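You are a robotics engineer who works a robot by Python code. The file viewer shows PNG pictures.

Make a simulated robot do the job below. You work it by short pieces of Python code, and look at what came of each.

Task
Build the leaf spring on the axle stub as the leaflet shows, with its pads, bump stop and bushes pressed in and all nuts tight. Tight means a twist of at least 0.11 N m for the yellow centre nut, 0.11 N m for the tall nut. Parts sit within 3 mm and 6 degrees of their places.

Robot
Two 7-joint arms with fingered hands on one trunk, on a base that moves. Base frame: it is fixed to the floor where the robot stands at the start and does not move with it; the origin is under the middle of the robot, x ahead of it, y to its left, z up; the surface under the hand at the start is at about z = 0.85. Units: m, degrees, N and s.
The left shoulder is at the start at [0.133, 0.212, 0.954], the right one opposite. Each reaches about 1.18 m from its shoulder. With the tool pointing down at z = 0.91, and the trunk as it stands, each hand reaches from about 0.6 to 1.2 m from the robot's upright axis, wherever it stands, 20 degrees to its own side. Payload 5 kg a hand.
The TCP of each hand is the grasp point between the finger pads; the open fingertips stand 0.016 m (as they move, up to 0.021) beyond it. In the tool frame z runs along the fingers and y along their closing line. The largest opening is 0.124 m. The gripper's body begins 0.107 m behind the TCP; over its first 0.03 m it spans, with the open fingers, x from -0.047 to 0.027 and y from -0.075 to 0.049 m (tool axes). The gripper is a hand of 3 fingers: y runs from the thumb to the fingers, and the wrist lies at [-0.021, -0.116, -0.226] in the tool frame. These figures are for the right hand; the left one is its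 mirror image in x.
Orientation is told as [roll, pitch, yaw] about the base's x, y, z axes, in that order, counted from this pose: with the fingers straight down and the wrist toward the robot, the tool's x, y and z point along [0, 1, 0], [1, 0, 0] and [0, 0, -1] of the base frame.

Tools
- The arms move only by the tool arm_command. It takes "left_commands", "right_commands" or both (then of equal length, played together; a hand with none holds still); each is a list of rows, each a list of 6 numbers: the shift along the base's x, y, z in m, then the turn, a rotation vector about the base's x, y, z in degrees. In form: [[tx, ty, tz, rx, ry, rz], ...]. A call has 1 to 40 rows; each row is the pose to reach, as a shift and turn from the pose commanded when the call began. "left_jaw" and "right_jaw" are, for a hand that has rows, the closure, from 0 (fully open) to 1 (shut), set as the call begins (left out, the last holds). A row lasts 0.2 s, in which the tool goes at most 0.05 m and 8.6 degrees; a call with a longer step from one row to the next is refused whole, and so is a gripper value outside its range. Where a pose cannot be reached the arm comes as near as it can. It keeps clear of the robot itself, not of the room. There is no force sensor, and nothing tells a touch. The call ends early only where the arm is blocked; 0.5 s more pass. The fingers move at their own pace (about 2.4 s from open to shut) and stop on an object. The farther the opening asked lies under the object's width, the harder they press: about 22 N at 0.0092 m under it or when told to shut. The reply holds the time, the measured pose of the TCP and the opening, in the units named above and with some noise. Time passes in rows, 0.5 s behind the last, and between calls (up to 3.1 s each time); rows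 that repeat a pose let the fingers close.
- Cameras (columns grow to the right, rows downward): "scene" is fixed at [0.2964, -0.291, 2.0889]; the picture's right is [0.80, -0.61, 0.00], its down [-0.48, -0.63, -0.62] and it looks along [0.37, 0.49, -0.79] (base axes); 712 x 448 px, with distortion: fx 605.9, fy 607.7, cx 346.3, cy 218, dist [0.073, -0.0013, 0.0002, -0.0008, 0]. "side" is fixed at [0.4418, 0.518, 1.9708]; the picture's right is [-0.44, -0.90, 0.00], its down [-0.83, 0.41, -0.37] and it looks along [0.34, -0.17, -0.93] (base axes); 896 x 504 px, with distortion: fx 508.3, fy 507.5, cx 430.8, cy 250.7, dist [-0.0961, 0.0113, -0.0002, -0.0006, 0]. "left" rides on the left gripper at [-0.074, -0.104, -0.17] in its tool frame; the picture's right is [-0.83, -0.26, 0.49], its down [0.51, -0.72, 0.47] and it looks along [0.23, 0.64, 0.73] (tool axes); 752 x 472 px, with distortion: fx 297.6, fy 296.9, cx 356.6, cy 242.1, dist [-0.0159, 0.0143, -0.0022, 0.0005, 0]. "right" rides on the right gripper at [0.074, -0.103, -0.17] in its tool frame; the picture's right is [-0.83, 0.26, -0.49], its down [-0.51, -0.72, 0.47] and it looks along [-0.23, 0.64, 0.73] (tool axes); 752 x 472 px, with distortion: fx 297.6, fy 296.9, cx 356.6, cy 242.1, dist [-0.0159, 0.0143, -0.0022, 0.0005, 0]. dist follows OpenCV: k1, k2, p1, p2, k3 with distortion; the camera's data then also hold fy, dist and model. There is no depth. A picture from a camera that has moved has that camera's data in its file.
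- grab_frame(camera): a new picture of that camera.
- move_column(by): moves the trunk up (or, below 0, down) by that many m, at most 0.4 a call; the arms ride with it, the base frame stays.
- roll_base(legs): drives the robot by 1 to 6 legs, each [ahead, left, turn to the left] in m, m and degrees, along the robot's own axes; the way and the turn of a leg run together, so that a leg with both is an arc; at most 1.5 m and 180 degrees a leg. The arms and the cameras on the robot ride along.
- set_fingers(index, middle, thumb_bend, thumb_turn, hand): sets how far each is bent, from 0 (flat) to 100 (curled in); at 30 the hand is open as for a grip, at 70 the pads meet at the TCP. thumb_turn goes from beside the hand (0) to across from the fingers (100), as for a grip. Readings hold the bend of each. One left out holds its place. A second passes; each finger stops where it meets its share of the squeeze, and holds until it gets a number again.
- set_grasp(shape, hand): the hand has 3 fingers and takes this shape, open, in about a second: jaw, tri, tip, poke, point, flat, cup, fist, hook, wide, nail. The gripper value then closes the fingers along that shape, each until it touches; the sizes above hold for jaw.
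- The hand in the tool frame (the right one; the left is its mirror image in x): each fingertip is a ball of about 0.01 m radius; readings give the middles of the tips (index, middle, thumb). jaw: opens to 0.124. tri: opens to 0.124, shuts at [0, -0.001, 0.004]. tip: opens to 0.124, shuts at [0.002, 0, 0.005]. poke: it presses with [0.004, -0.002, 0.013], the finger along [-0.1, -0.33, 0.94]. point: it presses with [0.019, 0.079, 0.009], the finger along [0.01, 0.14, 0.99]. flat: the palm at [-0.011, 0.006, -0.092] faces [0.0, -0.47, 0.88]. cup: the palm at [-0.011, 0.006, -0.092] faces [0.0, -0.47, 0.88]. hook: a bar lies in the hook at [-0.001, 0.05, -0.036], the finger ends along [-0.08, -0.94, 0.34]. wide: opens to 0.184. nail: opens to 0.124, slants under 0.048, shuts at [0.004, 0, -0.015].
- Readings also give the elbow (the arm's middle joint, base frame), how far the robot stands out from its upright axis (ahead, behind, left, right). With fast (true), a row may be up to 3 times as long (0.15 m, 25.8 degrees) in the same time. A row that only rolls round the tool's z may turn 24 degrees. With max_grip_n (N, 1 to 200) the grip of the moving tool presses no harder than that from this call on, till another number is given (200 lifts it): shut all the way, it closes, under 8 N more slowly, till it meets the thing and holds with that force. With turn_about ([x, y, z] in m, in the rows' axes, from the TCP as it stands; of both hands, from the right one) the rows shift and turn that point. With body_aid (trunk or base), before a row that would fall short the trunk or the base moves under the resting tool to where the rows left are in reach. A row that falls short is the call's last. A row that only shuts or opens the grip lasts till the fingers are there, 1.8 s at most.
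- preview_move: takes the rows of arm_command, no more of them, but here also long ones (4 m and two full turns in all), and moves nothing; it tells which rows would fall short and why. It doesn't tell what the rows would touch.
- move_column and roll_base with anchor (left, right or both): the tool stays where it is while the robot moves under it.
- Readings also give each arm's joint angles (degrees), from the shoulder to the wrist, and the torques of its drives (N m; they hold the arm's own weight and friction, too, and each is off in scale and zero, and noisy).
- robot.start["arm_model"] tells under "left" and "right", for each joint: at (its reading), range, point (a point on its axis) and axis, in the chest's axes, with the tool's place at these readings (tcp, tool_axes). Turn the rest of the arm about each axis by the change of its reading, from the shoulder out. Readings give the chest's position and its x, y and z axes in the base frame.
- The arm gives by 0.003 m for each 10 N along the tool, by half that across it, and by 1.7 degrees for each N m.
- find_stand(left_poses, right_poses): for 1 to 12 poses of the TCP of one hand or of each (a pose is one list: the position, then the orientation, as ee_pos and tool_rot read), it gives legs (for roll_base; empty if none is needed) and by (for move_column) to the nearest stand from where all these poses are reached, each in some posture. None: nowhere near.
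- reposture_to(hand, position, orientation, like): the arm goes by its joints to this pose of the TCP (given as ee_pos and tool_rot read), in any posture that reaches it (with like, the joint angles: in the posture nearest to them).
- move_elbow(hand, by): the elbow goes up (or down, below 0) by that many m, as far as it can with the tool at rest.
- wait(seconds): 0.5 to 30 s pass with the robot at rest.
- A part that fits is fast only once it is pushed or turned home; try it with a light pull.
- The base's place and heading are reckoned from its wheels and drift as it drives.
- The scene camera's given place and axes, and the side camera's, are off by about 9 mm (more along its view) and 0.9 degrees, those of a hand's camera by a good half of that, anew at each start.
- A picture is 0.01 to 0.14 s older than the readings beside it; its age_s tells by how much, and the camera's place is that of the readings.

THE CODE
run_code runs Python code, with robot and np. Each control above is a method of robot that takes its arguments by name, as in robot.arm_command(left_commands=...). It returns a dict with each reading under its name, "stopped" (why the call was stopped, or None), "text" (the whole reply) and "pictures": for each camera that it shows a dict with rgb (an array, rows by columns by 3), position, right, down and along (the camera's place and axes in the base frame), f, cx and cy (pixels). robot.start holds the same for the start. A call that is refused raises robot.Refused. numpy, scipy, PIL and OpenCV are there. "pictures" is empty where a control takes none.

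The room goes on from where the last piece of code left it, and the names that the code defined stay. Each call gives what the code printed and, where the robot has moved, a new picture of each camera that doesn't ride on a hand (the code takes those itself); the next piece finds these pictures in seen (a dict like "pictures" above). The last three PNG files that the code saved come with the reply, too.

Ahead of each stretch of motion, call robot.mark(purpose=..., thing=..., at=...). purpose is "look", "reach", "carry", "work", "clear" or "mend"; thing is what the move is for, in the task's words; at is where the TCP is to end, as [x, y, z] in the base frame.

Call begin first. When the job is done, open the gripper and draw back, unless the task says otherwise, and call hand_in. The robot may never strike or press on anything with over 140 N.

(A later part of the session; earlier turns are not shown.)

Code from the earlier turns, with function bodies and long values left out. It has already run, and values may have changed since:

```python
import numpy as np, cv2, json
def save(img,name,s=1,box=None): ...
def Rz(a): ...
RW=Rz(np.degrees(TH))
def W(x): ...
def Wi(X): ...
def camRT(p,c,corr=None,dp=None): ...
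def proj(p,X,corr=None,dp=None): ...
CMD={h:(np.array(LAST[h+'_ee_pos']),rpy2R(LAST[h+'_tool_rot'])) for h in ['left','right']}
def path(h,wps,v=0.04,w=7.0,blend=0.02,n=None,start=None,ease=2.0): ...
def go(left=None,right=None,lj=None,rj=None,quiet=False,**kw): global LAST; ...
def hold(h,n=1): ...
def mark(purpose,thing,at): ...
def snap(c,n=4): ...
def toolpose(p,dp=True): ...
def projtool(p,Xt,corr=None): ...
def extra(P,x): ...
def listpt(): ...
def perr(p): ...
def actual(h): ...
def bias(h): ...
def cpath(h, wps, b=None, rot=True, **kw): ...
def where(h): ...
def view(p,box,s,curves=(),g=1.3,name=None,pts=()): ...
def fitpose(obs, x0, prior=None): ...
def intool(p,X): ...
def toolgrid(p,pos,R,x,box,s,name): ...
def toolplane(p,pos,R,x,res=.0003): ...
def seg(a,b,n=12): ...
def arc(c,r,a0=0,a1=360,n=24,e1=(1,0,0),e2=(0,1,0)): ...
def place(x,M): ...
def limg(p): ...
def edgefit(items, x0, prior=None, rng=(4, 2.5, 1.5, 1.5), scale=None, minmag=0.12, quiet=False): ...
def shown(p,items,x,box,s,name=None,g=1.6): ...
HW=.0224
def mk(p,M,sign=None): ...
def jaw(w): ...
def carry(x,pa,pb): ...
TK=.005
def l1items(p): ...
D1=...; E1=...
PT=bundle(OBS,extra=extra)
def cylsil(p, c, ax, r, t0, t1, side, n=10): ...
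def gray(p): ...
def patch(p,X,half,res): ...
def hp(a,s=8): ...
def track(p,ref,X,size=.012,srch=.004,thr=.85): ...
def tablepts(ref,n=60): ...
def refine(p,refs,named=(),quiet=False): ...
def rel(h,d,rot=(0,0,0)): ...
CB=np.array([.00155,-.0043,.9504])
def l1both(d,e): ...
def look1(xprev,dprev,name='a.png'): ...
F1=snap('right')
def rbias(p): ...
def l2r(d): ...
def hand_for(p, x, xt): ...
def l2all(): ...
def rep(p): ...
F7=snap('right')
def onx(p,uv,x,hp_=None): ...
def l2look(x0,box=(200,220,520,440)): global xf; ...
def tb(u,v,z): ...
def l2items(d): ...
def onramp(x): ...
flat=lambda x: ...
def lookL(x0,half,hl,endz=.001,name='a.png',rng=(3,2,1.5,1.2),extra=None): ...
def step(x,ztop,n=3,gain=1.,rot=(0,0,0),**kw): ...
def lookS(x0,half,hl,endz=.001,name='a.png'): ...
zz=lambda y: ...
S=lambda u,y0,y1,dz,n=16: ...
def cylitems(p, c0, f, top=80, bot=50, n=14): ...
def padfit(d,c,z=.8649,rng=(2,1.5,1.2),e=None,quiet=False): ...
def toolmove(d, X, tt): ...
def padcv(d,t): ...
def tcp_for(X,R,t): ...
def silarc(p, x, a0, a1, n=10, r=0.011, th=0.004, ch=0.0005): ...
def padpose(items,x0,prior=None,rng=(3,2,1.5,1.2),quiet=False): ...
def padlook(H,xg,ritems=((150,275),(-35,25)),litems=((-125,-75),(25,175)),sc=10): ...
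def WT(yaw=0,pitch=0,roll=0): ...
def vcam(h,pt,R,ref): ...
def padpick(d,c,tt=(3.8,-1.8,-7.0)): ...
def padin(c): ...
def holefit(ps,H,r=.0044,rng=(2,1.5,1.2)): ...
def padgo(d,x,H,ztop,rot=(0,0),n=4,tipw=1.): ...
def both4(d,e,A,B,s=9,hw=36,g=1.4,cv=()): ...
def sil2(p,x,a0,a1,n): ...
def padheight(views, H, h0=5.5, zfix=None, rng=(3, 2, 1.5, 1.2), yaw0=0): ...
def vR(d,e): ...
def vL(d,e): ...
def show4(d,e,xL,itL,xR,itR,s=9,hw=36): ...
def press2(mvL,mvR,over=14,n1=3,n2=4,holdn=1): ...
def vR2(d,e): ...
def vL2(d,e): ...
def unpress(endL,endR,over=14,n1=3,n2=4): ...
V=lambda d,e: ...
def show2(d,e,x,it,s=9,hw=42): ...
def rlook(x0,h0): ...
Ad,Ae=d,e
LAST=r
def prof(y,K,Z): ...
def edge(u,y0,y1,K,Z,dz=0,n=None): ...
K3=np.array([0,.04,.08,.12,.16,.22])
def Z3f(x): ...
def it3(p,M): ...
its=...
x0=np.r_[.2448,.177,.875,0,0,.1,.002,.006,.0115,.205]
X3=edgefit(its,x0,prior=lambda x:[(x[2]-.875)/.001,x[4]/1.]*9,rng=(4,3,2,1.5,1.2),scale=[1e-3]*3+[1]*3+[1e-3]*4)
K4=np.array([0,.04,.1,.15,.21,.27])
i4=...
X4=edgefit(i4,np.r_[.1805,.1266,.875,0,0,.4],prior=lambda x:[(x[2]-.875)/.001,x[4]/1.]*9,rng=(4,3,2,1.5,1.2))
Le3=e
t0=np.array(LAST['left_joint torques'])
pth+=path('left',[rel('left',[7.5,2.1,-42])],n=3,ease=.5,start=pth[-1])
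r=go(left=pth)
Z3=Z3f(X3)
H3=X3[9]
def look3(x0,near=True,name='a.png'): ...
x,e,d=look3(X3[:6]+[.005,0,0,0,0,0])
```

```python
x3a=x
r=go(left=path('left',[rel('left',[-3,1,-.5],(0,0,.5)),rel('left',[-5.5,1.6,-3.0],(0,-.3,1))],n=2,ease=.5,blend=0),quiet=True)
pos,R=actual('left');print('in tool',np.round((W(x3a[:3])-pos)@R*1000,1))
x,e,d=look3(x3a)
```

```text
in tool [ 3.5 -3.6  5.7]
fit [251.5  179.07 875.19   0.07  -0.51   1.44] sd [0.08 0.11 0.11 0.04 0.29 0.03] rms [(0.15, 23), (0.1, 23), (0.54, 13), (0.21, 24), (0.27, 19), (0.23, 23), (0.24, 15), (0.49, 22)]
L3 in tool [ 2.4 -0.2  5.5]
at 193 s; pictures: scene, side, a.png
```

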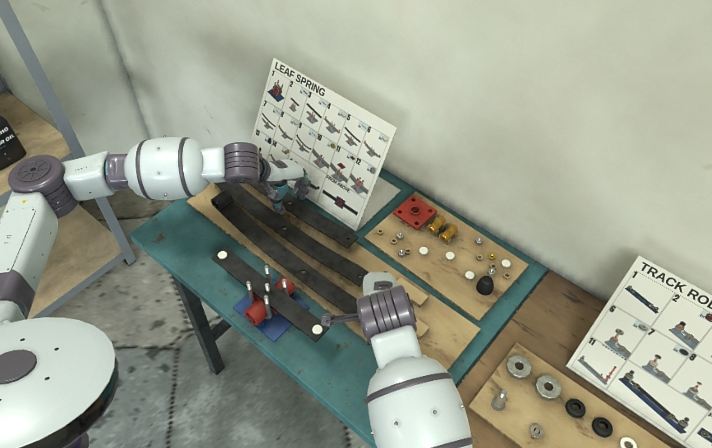

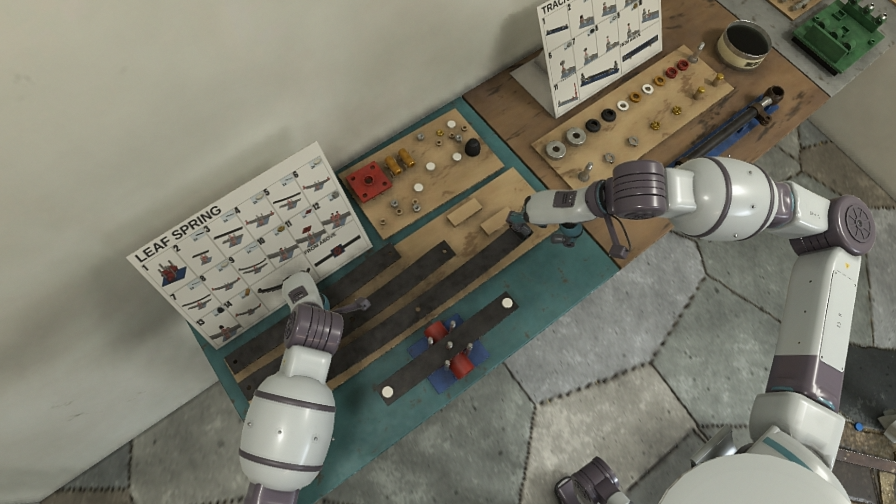

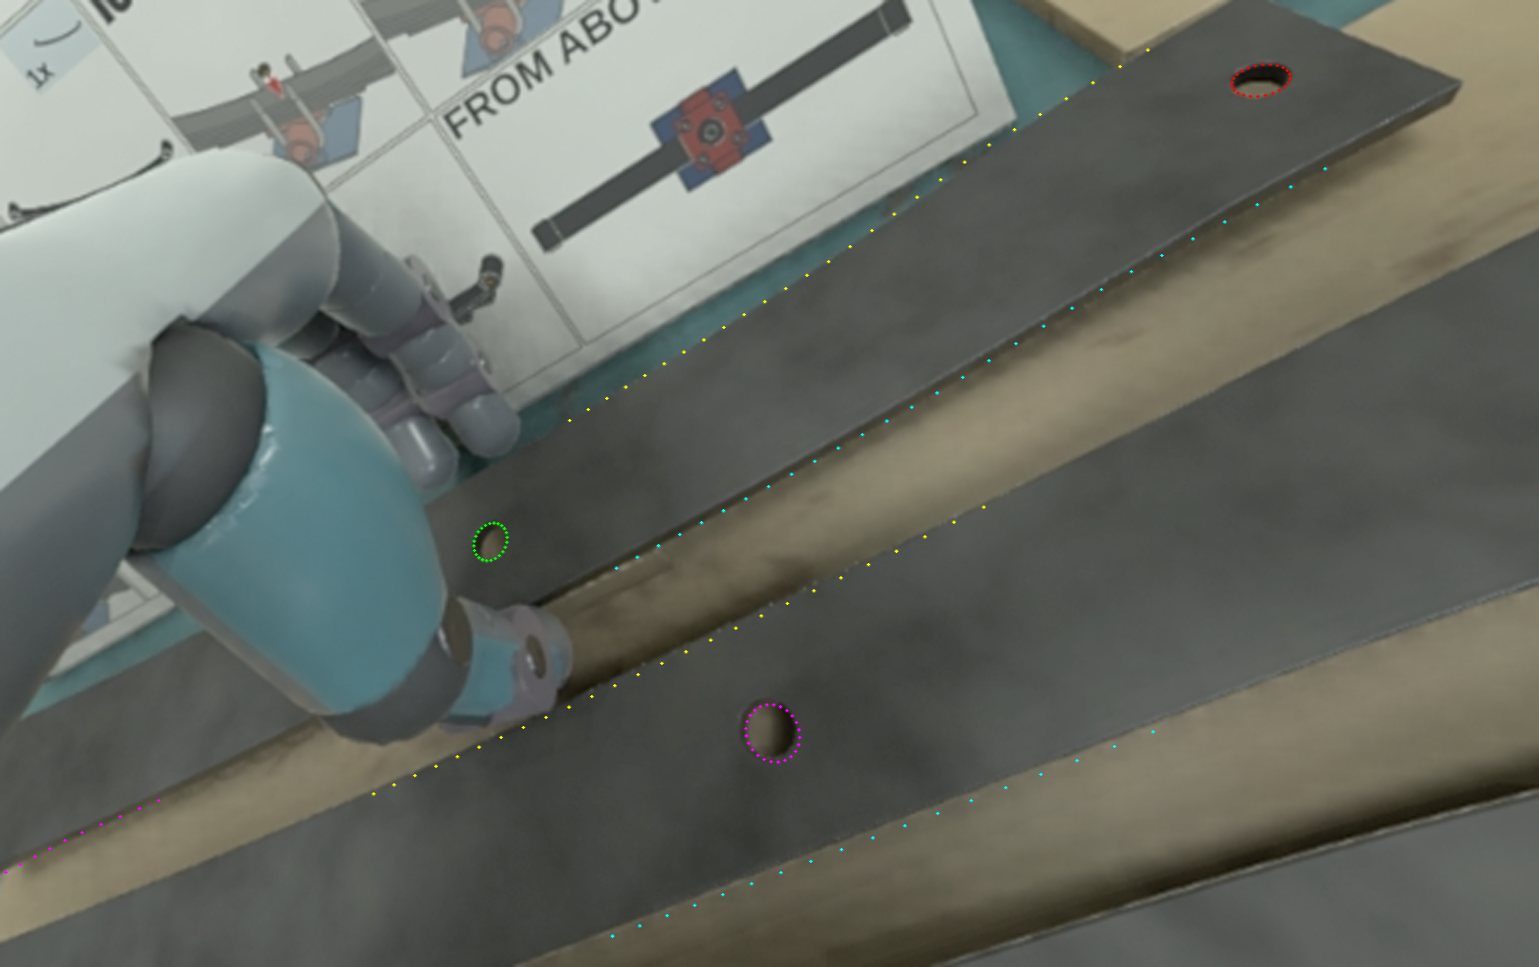

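```python
r=go(left=path('left',[rel('left',[0,-.6,-.3])],n=1),quiet=True)
r=go(left=hold('left',1),lj=1.0,max_grip_n=200);print(r['left_fingertips'])
x3b,e,d=look3(x)
```

```text
left t 195.2 at [252.1 176.3 879.4] err [0.5 0.2 0.3] [ 0.1   0.1  -0.16] w 0.0399 bend [58.0, 58.0, 56.0, 100.0] elb [-0.19  0.5   1.08]
   left joints allow a turn about the tool's z of [190.0, -140.0]
[[-0.0089, 0.0272, 0.0048], [0.0165, 0.0281, 0.0051], [0.0004, -0.0331, 0.003]]
fit [251.52 178.98 875.33   0.08  -0.54   1.43] sd [0.07 0.12 0.1  0.04 0.29 0.03] rms [(0.19, 23), (0.12, 23), (0.58, 13), (0.27, 23), (0.22, 18), (0.21, 23), (0.28, 15), (0.49, 21)]
L3 in tool [ 3.2 -1.1  4.3]
at 195 s; pictures: scene, side, a.png
```

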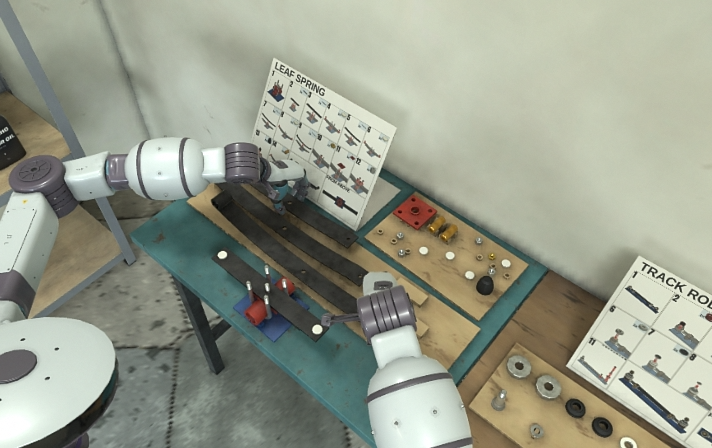

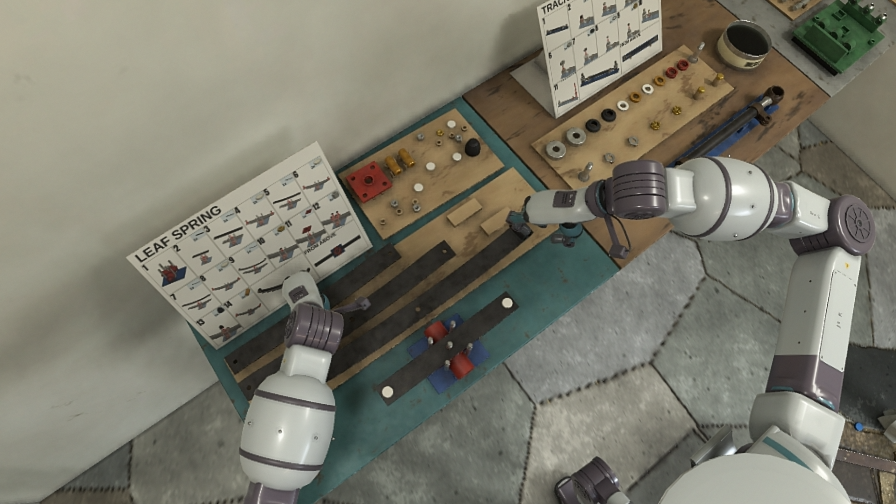

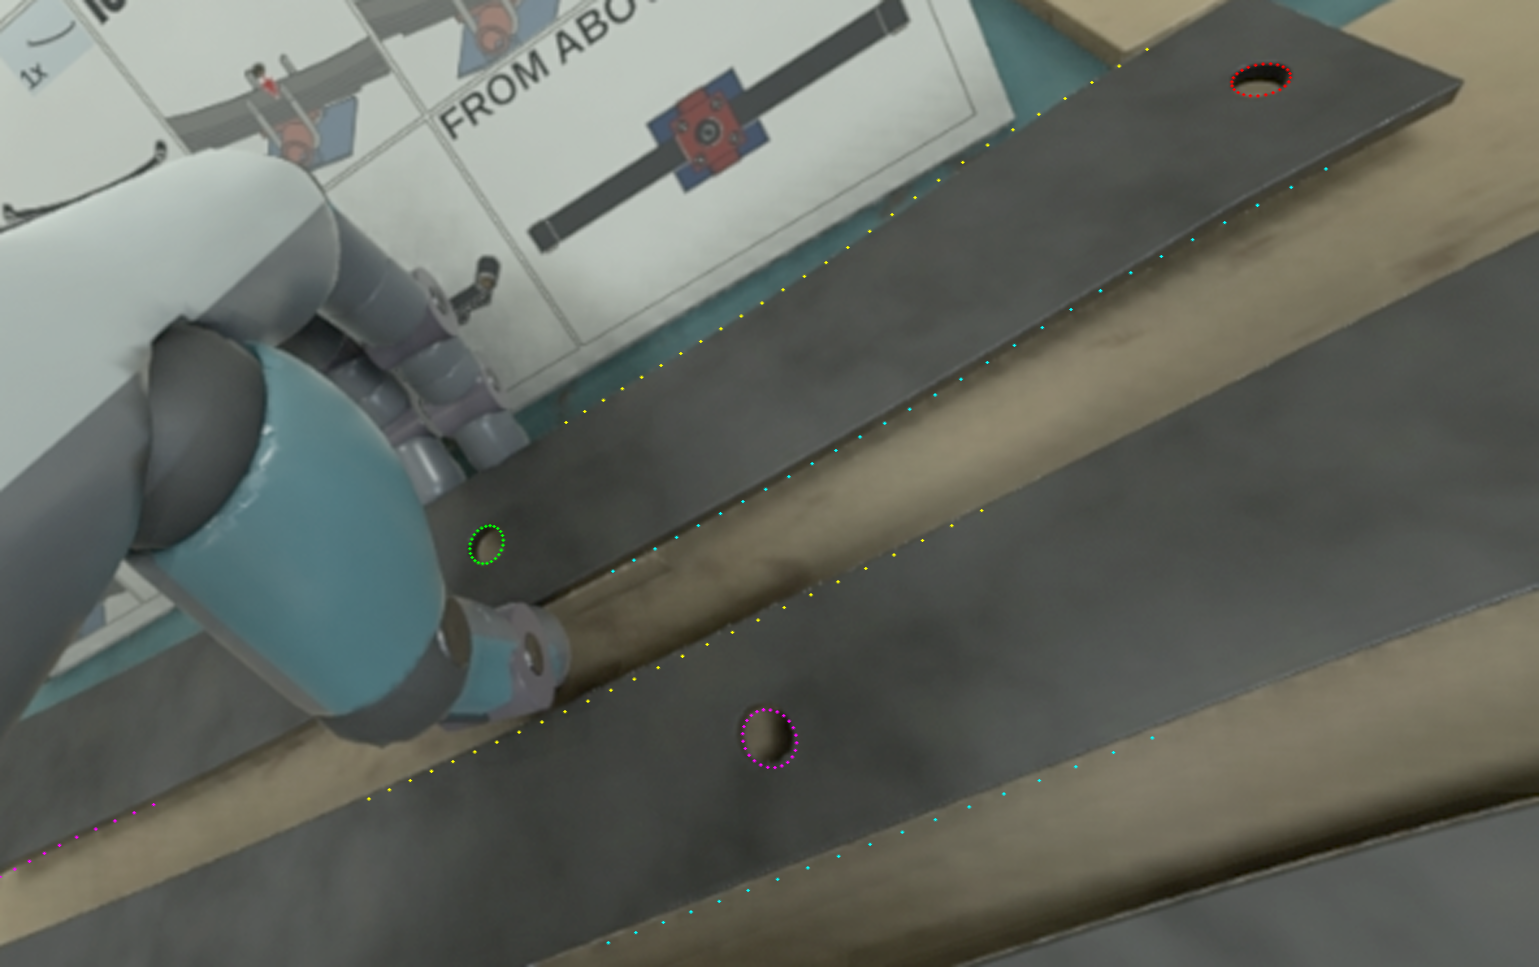

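```python
mark('carry','third leaf',[.002,-.0075,.992])
eprev=e
r=go(left=path('left',[rel('left',[0,0,20])],n=4,ease=1.5));print(r['left_fingertips'])
x3c,e,d=look3(lambda e:carry(x3b,eprev,e))
```

```text
left t 197.0 at [250.3 175.2 899.7] err [-1.3 -0.9  0.6] [ 0.    0.1  -0.16] w 0.0368 bend [59.0, 59.0, 57.0, 100.0] elb [-0.19  0.49  1.09]
   left joints allow a turn about the tool's z of [190.0, -140.0]
[[-0.0089, 0.0262, 0.0055], [0.0162, 0.0273, 0.0047], [0.0005, -0.0331, 0.0035]]
fit [247.62 177.95 896.68  -0.31  -0.53   1.36] sd [0.08 0.08 0.1  0.04 0.31 0.03] rms [(0.39, 16), (0.09, 23), (0.23, 13), (0.19, 24), (0.2, 11), (0.21, 24), (0.34, 15), (0.41, 28)]
L3 in tool [ 2.7 -2.2  3.4]
at 197 s; pictures: scene, side, a.png
```

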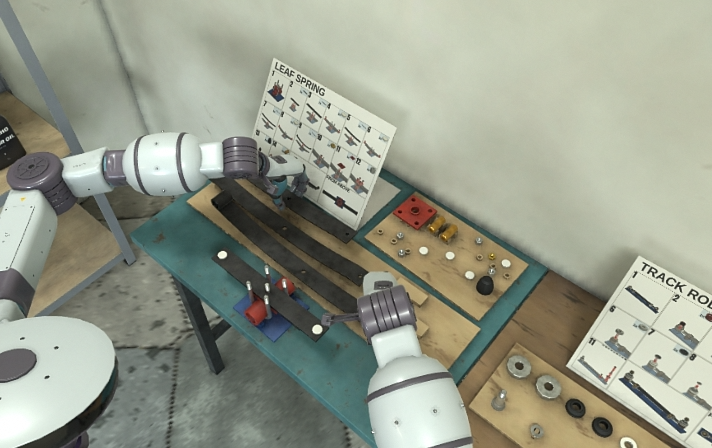

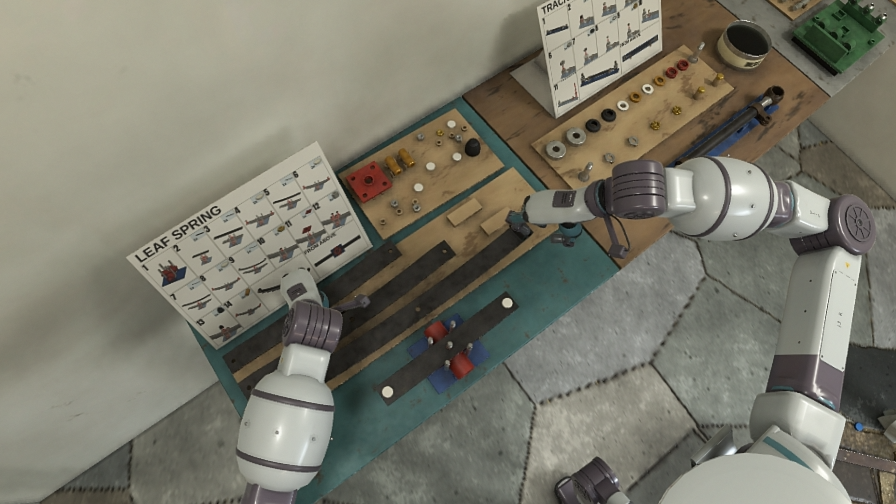

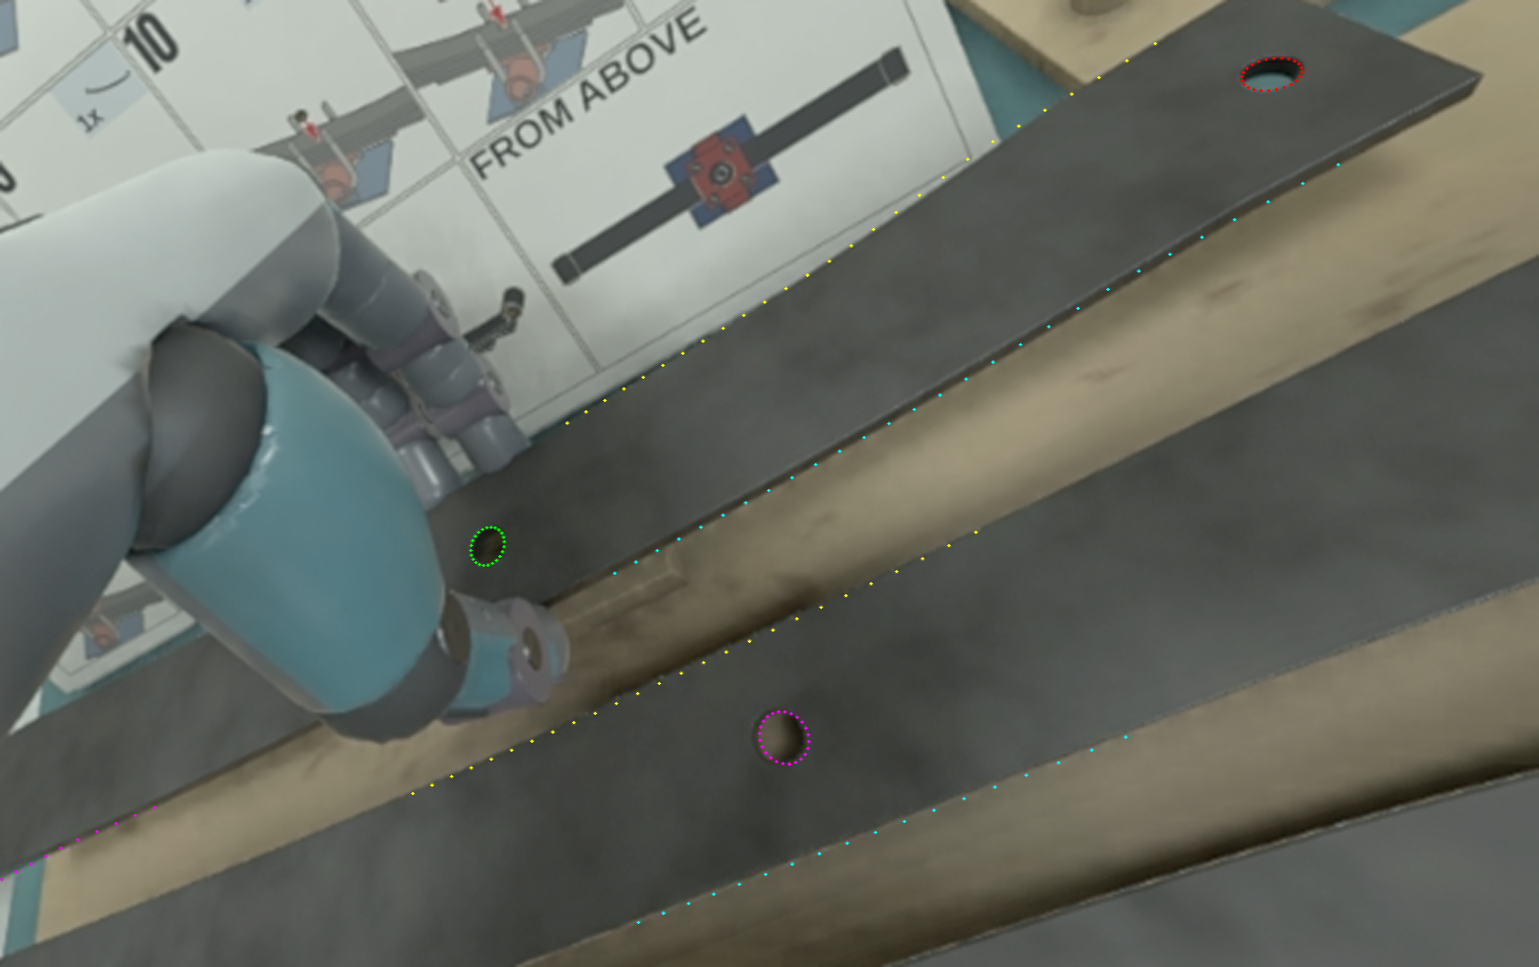

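```python
print({n:np.round(Wi(PT[n])*1000,2) for n in ['cb','uFL','uFR','uNL','uNR']})
Rd=snap('right',10);refine(Rd,[D1,Ad],['uNL'])
BOLTS={n:PT[n] for n in ['uFL','uFR','uNL','uNR']};BOLTS['cb']=W(CB)
def boltcv(p,X,L=.012):
    cam=camRT(p,p['cam'])[1];a=X-cam;a[2]=0;a/=np.linalg.norm(a);s=np.array([-a[1],a[0],0]);an=np.degrees(np.arctan2(a[1],a[0]))
    return [seg(X+s*.005-[0,0,.002],X+s*.005-[0,0,L],7),seg(X-s*.005-[0,0,.002],X-s*.005-[0,0,L],7),arc(X-[0,0,.0005],.0045,an-50,an+50,7)]
cv=sum([boltcv(Rd,X) for X in BOLTS.values()],[])
save(view(Rd,(35,40,195,150),9,cv,g=1.3),'a.png')
```

```text
{'cb': array([  1.63,  -3.88, 950.36]), 'uFL': array([ 29.94,  24.6 , 963.62]), 'uFR': array([ 30.22, -32.53, 963.73]), 'uNL': array([-27.02,  24.48, 963.79]), 'uNR': array([-26.84, -32.38, 963.77])}
right refined n 9 dp [-0.1 -2.1  0.9] [-0.01  0.    0.16] med res 0.31
at 197 s; pictures: a.png
```

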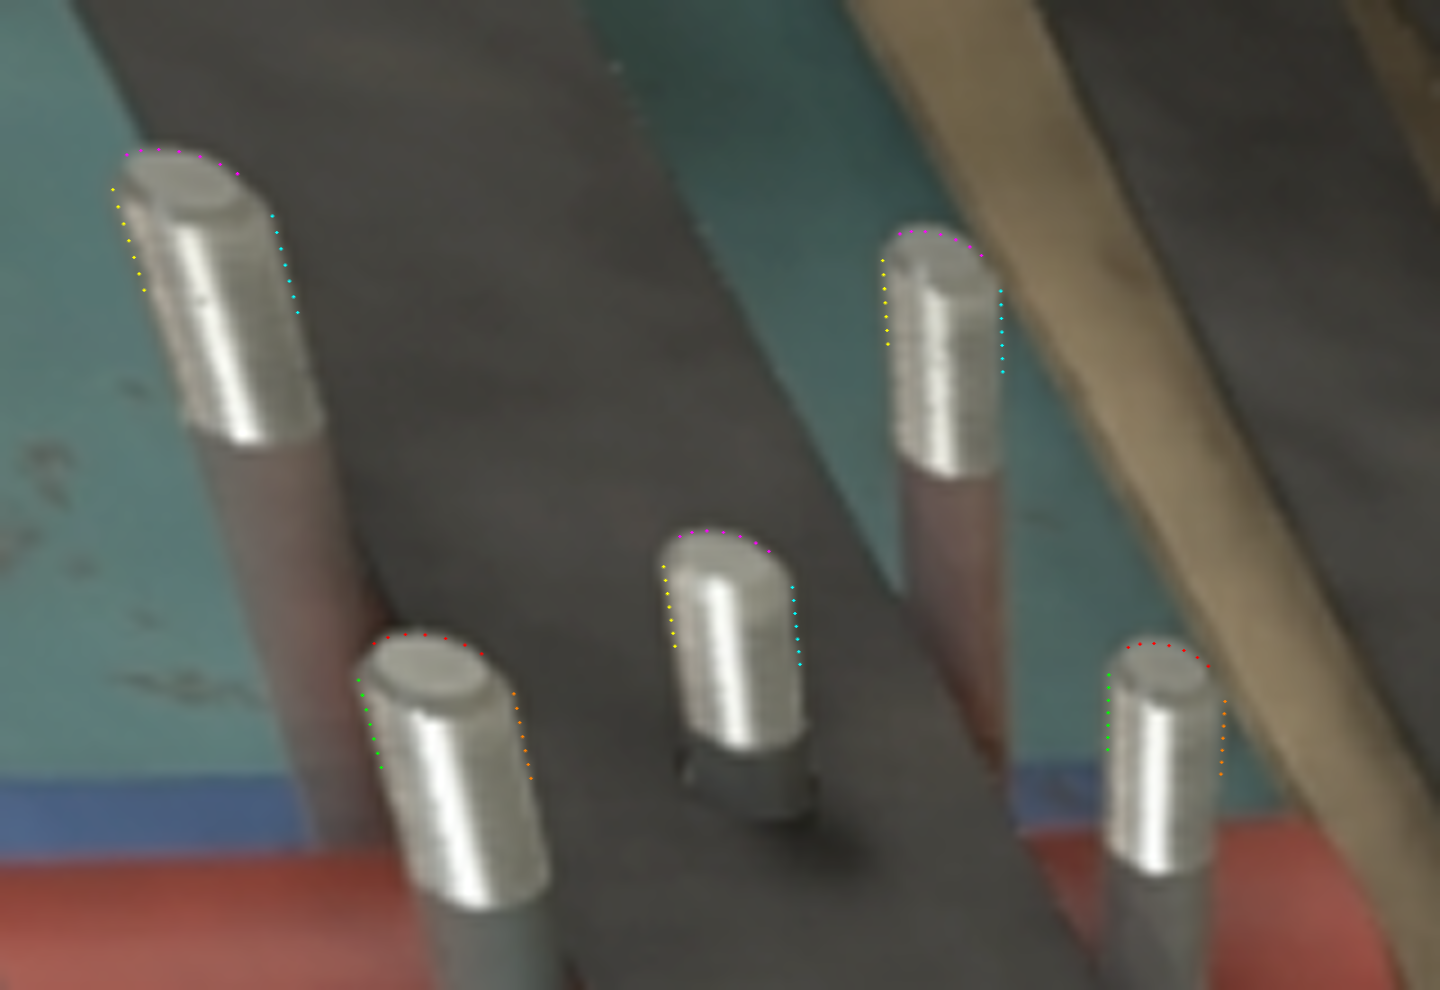

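```python
xt=np.array([CB[0],CB[1],.988,0,0,.25])
pt,Rt=hand_for(e,x3c,xt);print(pt*1000);eprev=e
bl=(np.array([-.0008,0,.0003]),np.eye(3))
p0=Wi(CMD['left'][0])
pth=cpath('left',[([p0[0]-.008,p0[1],.975],None),([.15,.11,1.003],None),(pt+[.03,.02,.008],Rt),(pt,Rt)],b=bl,v=.028,blend=.04,ease=3)
print(len(pth)); r=go(left=pth)
def lookM(x0,K,Z,H,name='a.png',rng=(3,2,1.5,1.2),hole=True):
    e=snap('left');d=snap('right');refine(d,[Rd],['uNR','uNL'],quiet=True);refine(e,[E1,Ae],['uNL','uNR'],quiet=True)
    print('dp',[np.round(p['dp'][:3]@RW*1000,1) if 'dp' in p else None for p in(e,d)])
    x0=x0(e) if callable(x0) else x0
    it=[mk(e,edge(-HW,-.18,-.045,K,Z,-TK)),mk(e,edge(HW,-.18,-.05,K,Z)),mk(e,arc([0,-H,Z[-1]],.0044)),
        mk(d,edge(HW,-.18,-.05,K,Z)),mk(d,edge(-HW,-.18,-.05,K,Z,-TK)),mk(d,arc([0,-H,Z[-1]],.0044))]
    if hole: it+=[mk(e,arc([0,0,0],.0056)),mk(d,arc([0,0,0],.0056))]
    x=edgefit(it,x0,rng=rng,prior=None if hole else (lambda x:[(x[0]-CB[0])/.001,(x[1]-CB[1])/.001]*6)); print('hole-bolt',np.round((x[:3]-CB)*1000,1),'in tool',np.round(intool(e,W(x[:3]))*1000,1))
    pts=[PT[n] for n in PT if n[0] in 'u']
    a=view(e,(310,80,752,400),2.2,[i[1](x) for i in it if i[0] is e],pts=pts,g=1.6);b=view(d,(0,0,300,320),2.2,[i[1](x) for i in it if i[0] is d],pts=pts,g=1.6)
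    save(np.hstack([a,b]),name); return x,e,d
x4,e,d=lookM(lambda e:carry(x3c,eprev,e),K3,Z3,H3)
```

```text
[  3.786   -7.0552 991.4078]
17
left t 200.9 at [  3.3  -8.7 993. ] err [-1.3 -1.6  1.9] [-0.06 -0.15  0.26] w 0.0365 bend [59.0, 59.0, 57.0, 100.0] elb [-0.15  0.45  1.15]
   left joints allow a turn about the tool's z of [250.0, -100.0]
dp [array([-0.3, -1.3, -0.9]), array([-0.2, -2. ,  0.9])]
fit [  2.64  -6.92 986.9   -1.64   0.7   -0.28] sd [0.11 0.07 0.13 0.05 0.38 0.05] rms [(0.25, 16), (0.4, 12), (0.25, 23), (0.25, 20), (0.93, 15), (0.13, 23), (0.28, 24), (0.26, 23)]
hole-bolt [ 1.1 -2.6 36.5] in tool [ 3.4 -1.8  6.1]
at 201 s; pictures: scene, side, a.png
```

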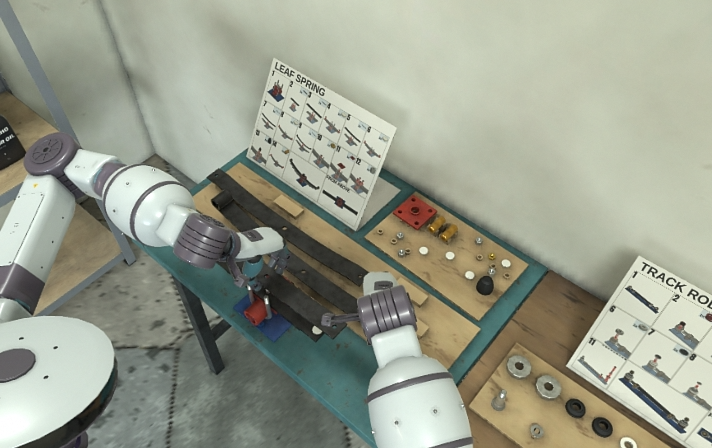

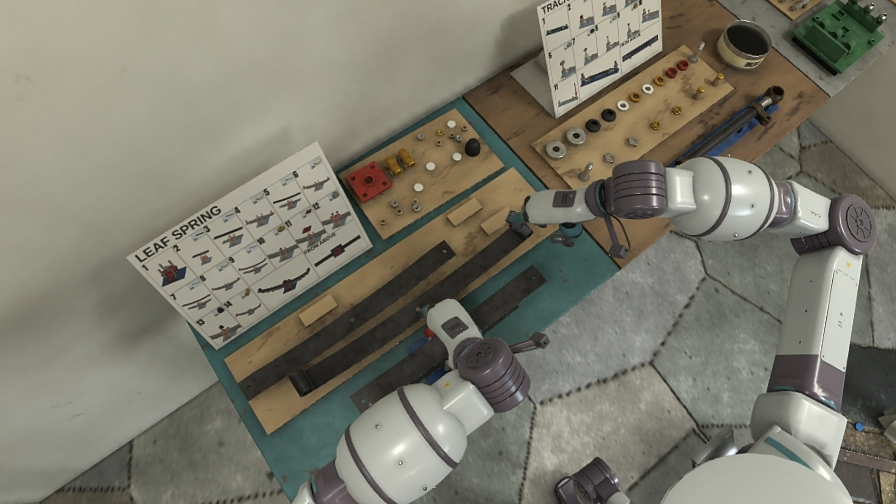

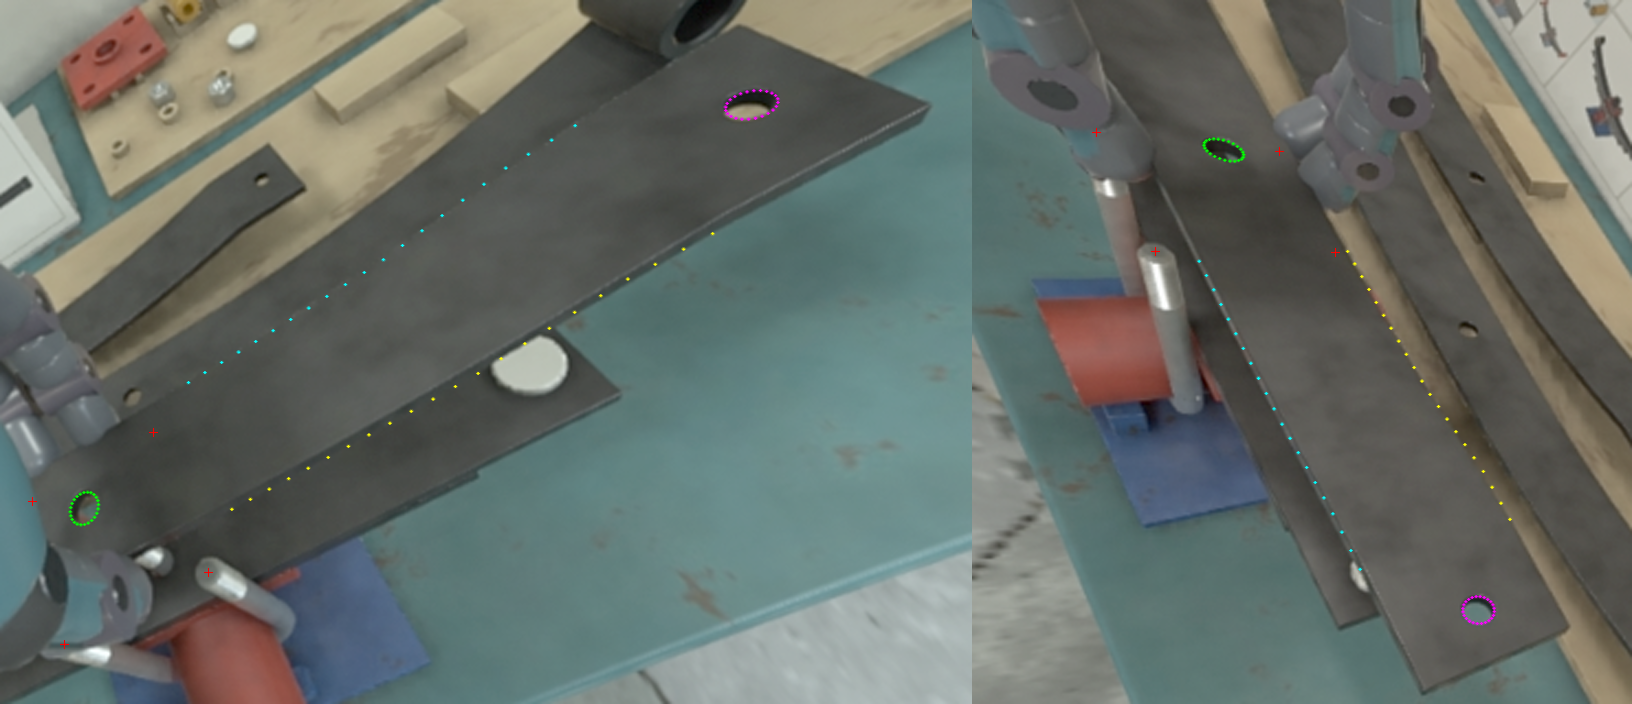

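```python
def stepH(h,x,ztop,n=3,gain=1.,rot=(0,0,0),**kw):
    dd=np.r_[(CB[:2]-x[:2])*gain,ztop-x[2]]*1000
    return go(**{h:path(h,[rel(h,dd,rot)],n=n,ease=1)},**kw)
eprev=e
r=stepH('left',x4,.971,rot=(1.5,-.3,.5),gain=.9)
x5,e,d=lookM(lambda e:carry(x4,eprev,e),K3,Z3,H3)
```

```text
left t 201.9 at [  2.9  -6.5 975.9] err [-0.7 -1.8  0.7] [ 0.04  0.05 -0.24] w 0.0365 bend [59.0, 59.0, 57.0, 100.0] elb [-0.15  0.45  1.14]
   left joints allow a turn about the tool's z of [250.0, -100.0]
dp [array([-0.2, -2. ,  0.4]), array([-0.3, -1.8,  1. ])]
fit [  1.24  -3.51 969.68  -0.01  -1.21  -0.15] sd [0.09 0.1  0.14 0.07 0.35 0.05] rms [(0.16, 21), (0.24, 18), (0.22, 23), (0.3, 20), (0.62, 21), (0.26, 21), (0.48, 22), (0.28, 24)]
hole-bolt [-0.3  0.8 19.3] in tool [ 3.7 -1.9  6. ]
at 202 s; pictures: scene, side, a.png
```

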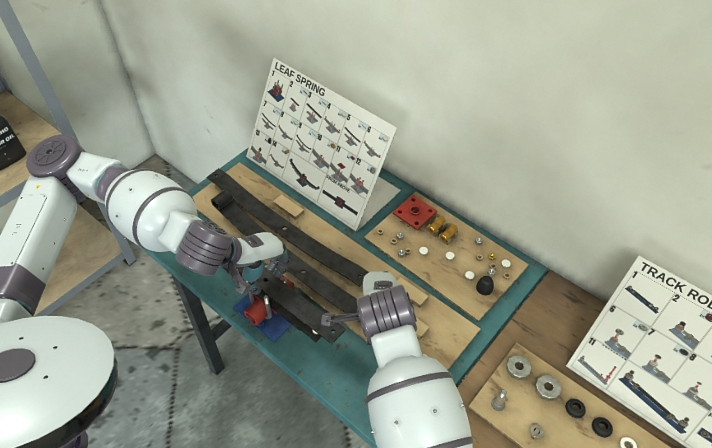

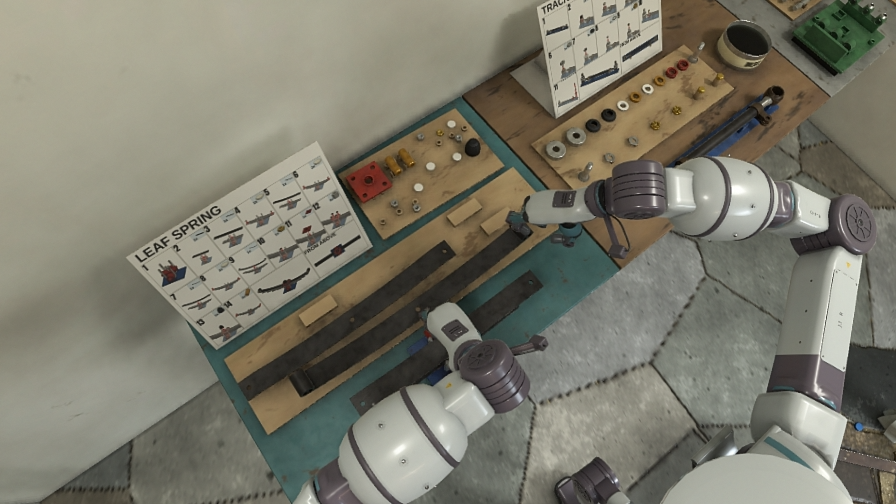

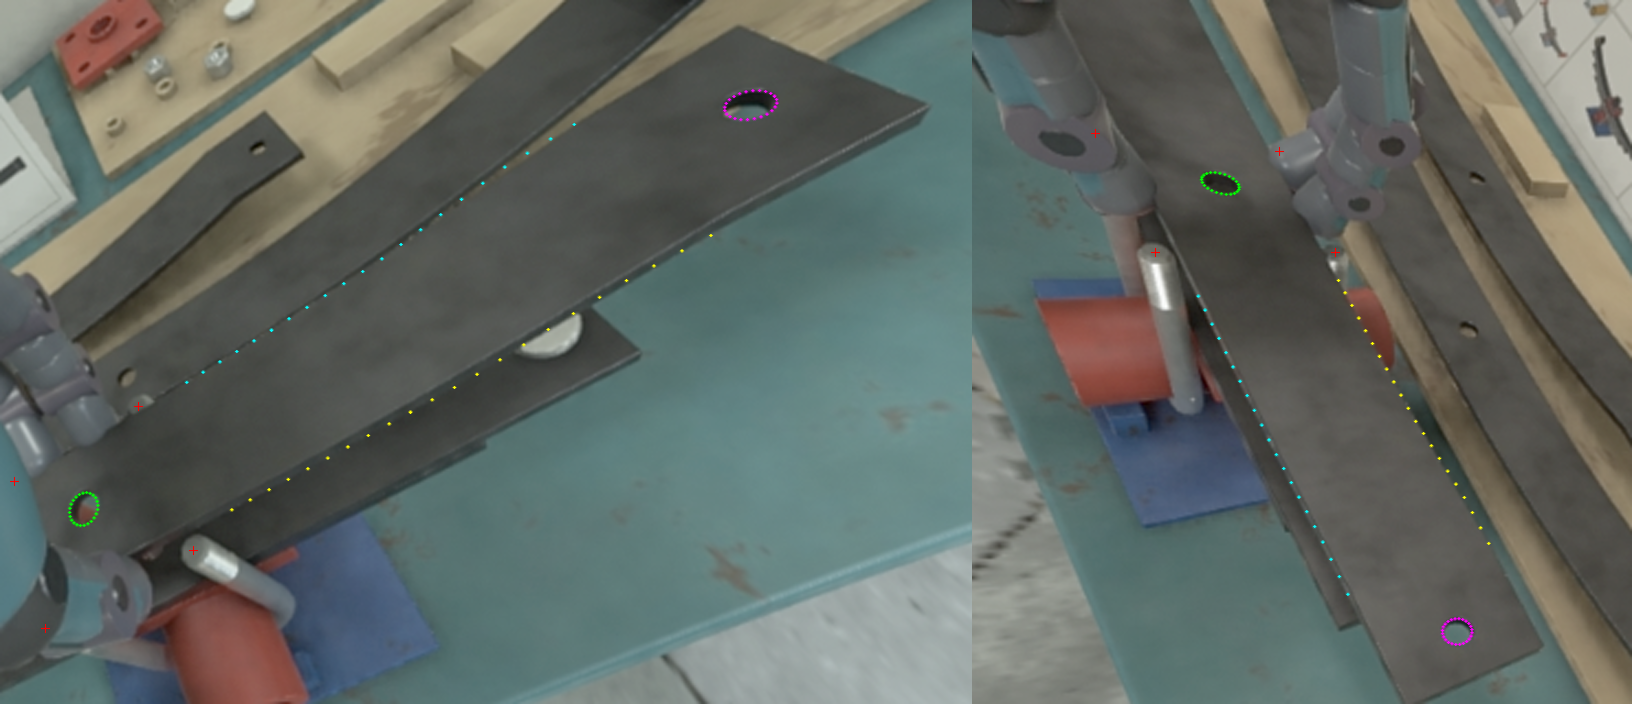

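```python
eprev=e
r=stepH('left',x5,.9575,gain=.7,rot=(0,0,.3))
x6,e,d=lookM(lambda e:carry(x5,eprev,e),K3,Z3,H3)
```

```text
left t 202.8 at [  2.7  -5.7 964.1] err [-1.1 -0.5  1.1] [-0.06  0.05 -0.04] w 0.0365 bend [59.0, 59.0, 57.0, 100.0] elb [-0.15  0.44  1.13]
   left joints allow a turn about the tool's z of [250.0, -100.0]
dp [array([-0.1, -1.9, -1.1]), array([-0.2, -1.9,  1. ])]
fit [  0.5   -3.43 958.08  -0.12  -1.77   0.6 ] sd [0.11 0.11 0.17 0.09 0.4  0.05] rms [(0.2, 20), (0.42, 18), (0.15, 22), (0.19, 18), (0.71, 17), (0.3, 22), (0.23, 19), (0.39, 24)]
hole-bolt [-1.   0.9  7.7] in tool [ 3.2 -2.2  5.7]
at 203 s; pictures: scene, side, a.png
```

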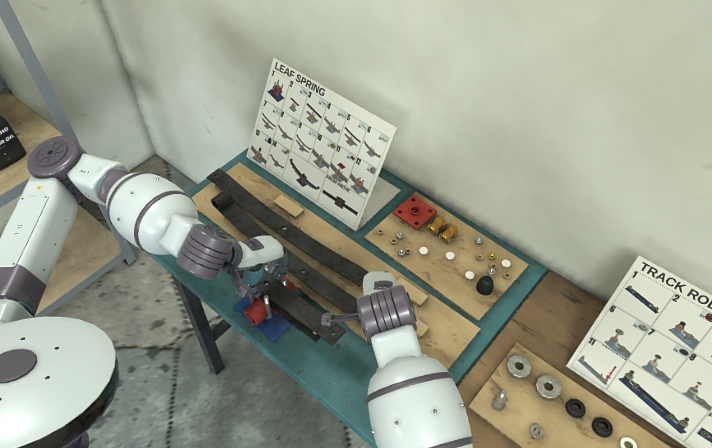

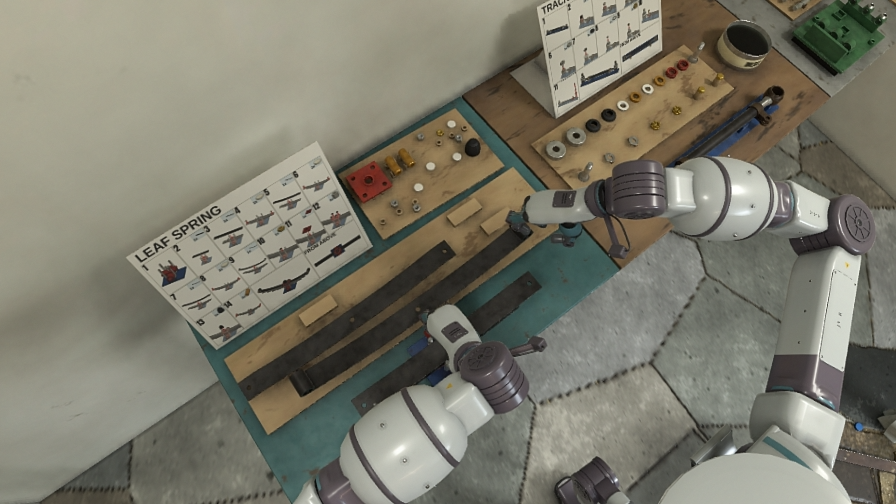

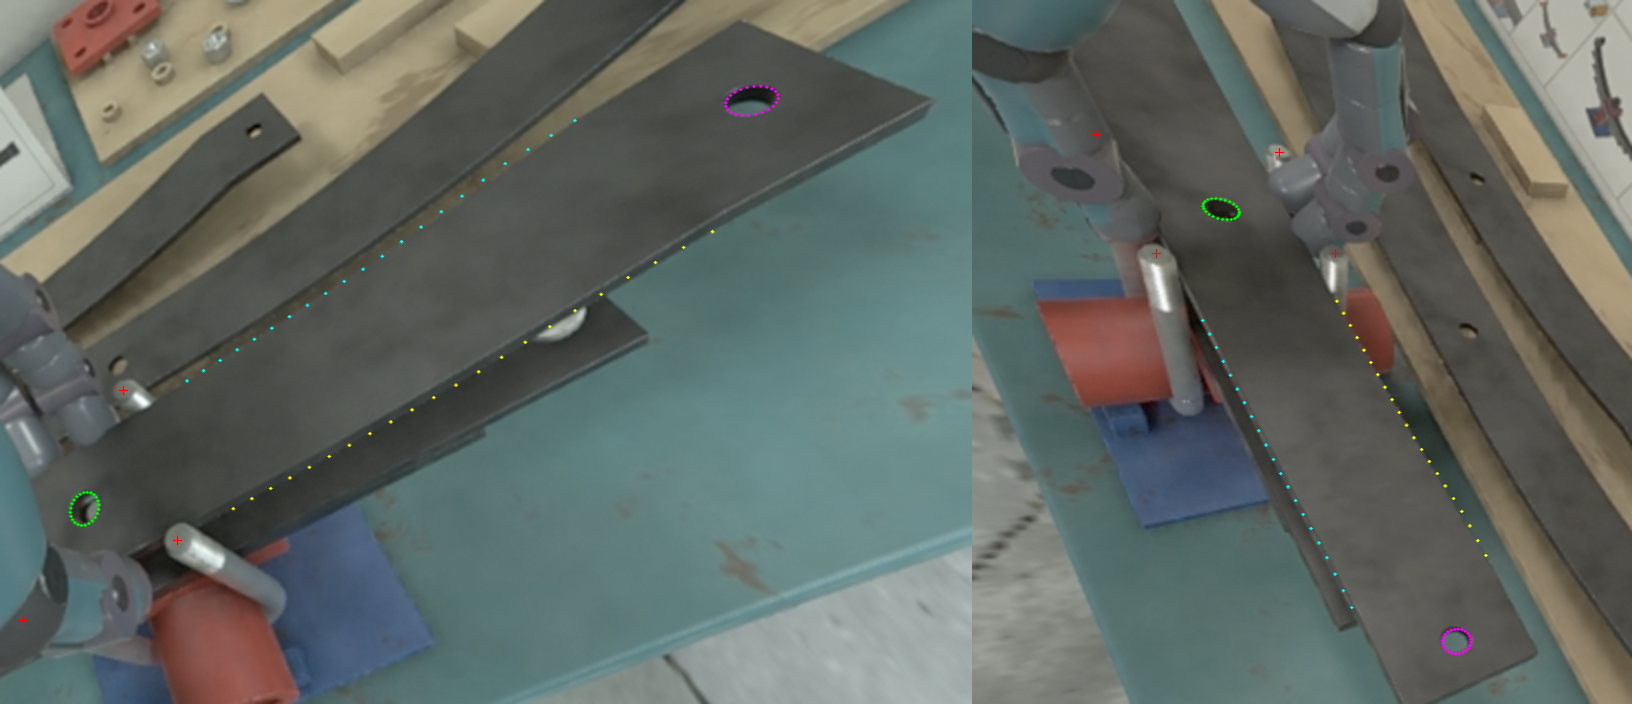

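```python
eprev=e;t0=np.array(LAST['left_joint torques'])
r=go(left=path('left',[rel('left',[.9,-.7,-2],(0,0,-.2)),rel('left',[.9,-.7,-12],(0,0,-.2))],n=4,ease=1,blend=0));print(np.round(np.array(r['left_joint torques'])-t0,1))
x7,e,d=lookM(lambda e:carry(x6,eprev,e),K3,Z3,H3,hole=False)
```

```text
left t 203.9 at [  3.5  -7.1 951.4] err [-1.3 -1.1  0.4] [-0.06  0.05  0.16] w 0.0364 bend [59.0, 59.0, 57.0, 100.0] elb [-0.15  0.45  1.12]
   left joints allow a turn about the tool's z of [250.0, -100.0]
[ 0.3  0.1  0.5  1.  -0.1  0.1  0.1]
dp [array([ 0.1, -1.9, -0.4]), array([-0.4, -1.8,  0.8])]
fit [  1.17  -4.18 947.28   0.11  -0.2    0.63] sd [0.21 0.13 0.48 0.15 0.37 0.07] rms [(0.11, 17), (0.09, 19), (0.24, 22), (0.6, 20), (0.19, 17), (0.19, 20)]
hole-bolt [-0.4  0.1 -3.1] in tool [ 3.6 -3.   4.2]
at 204 s; pictures: scene, side, a.png
```

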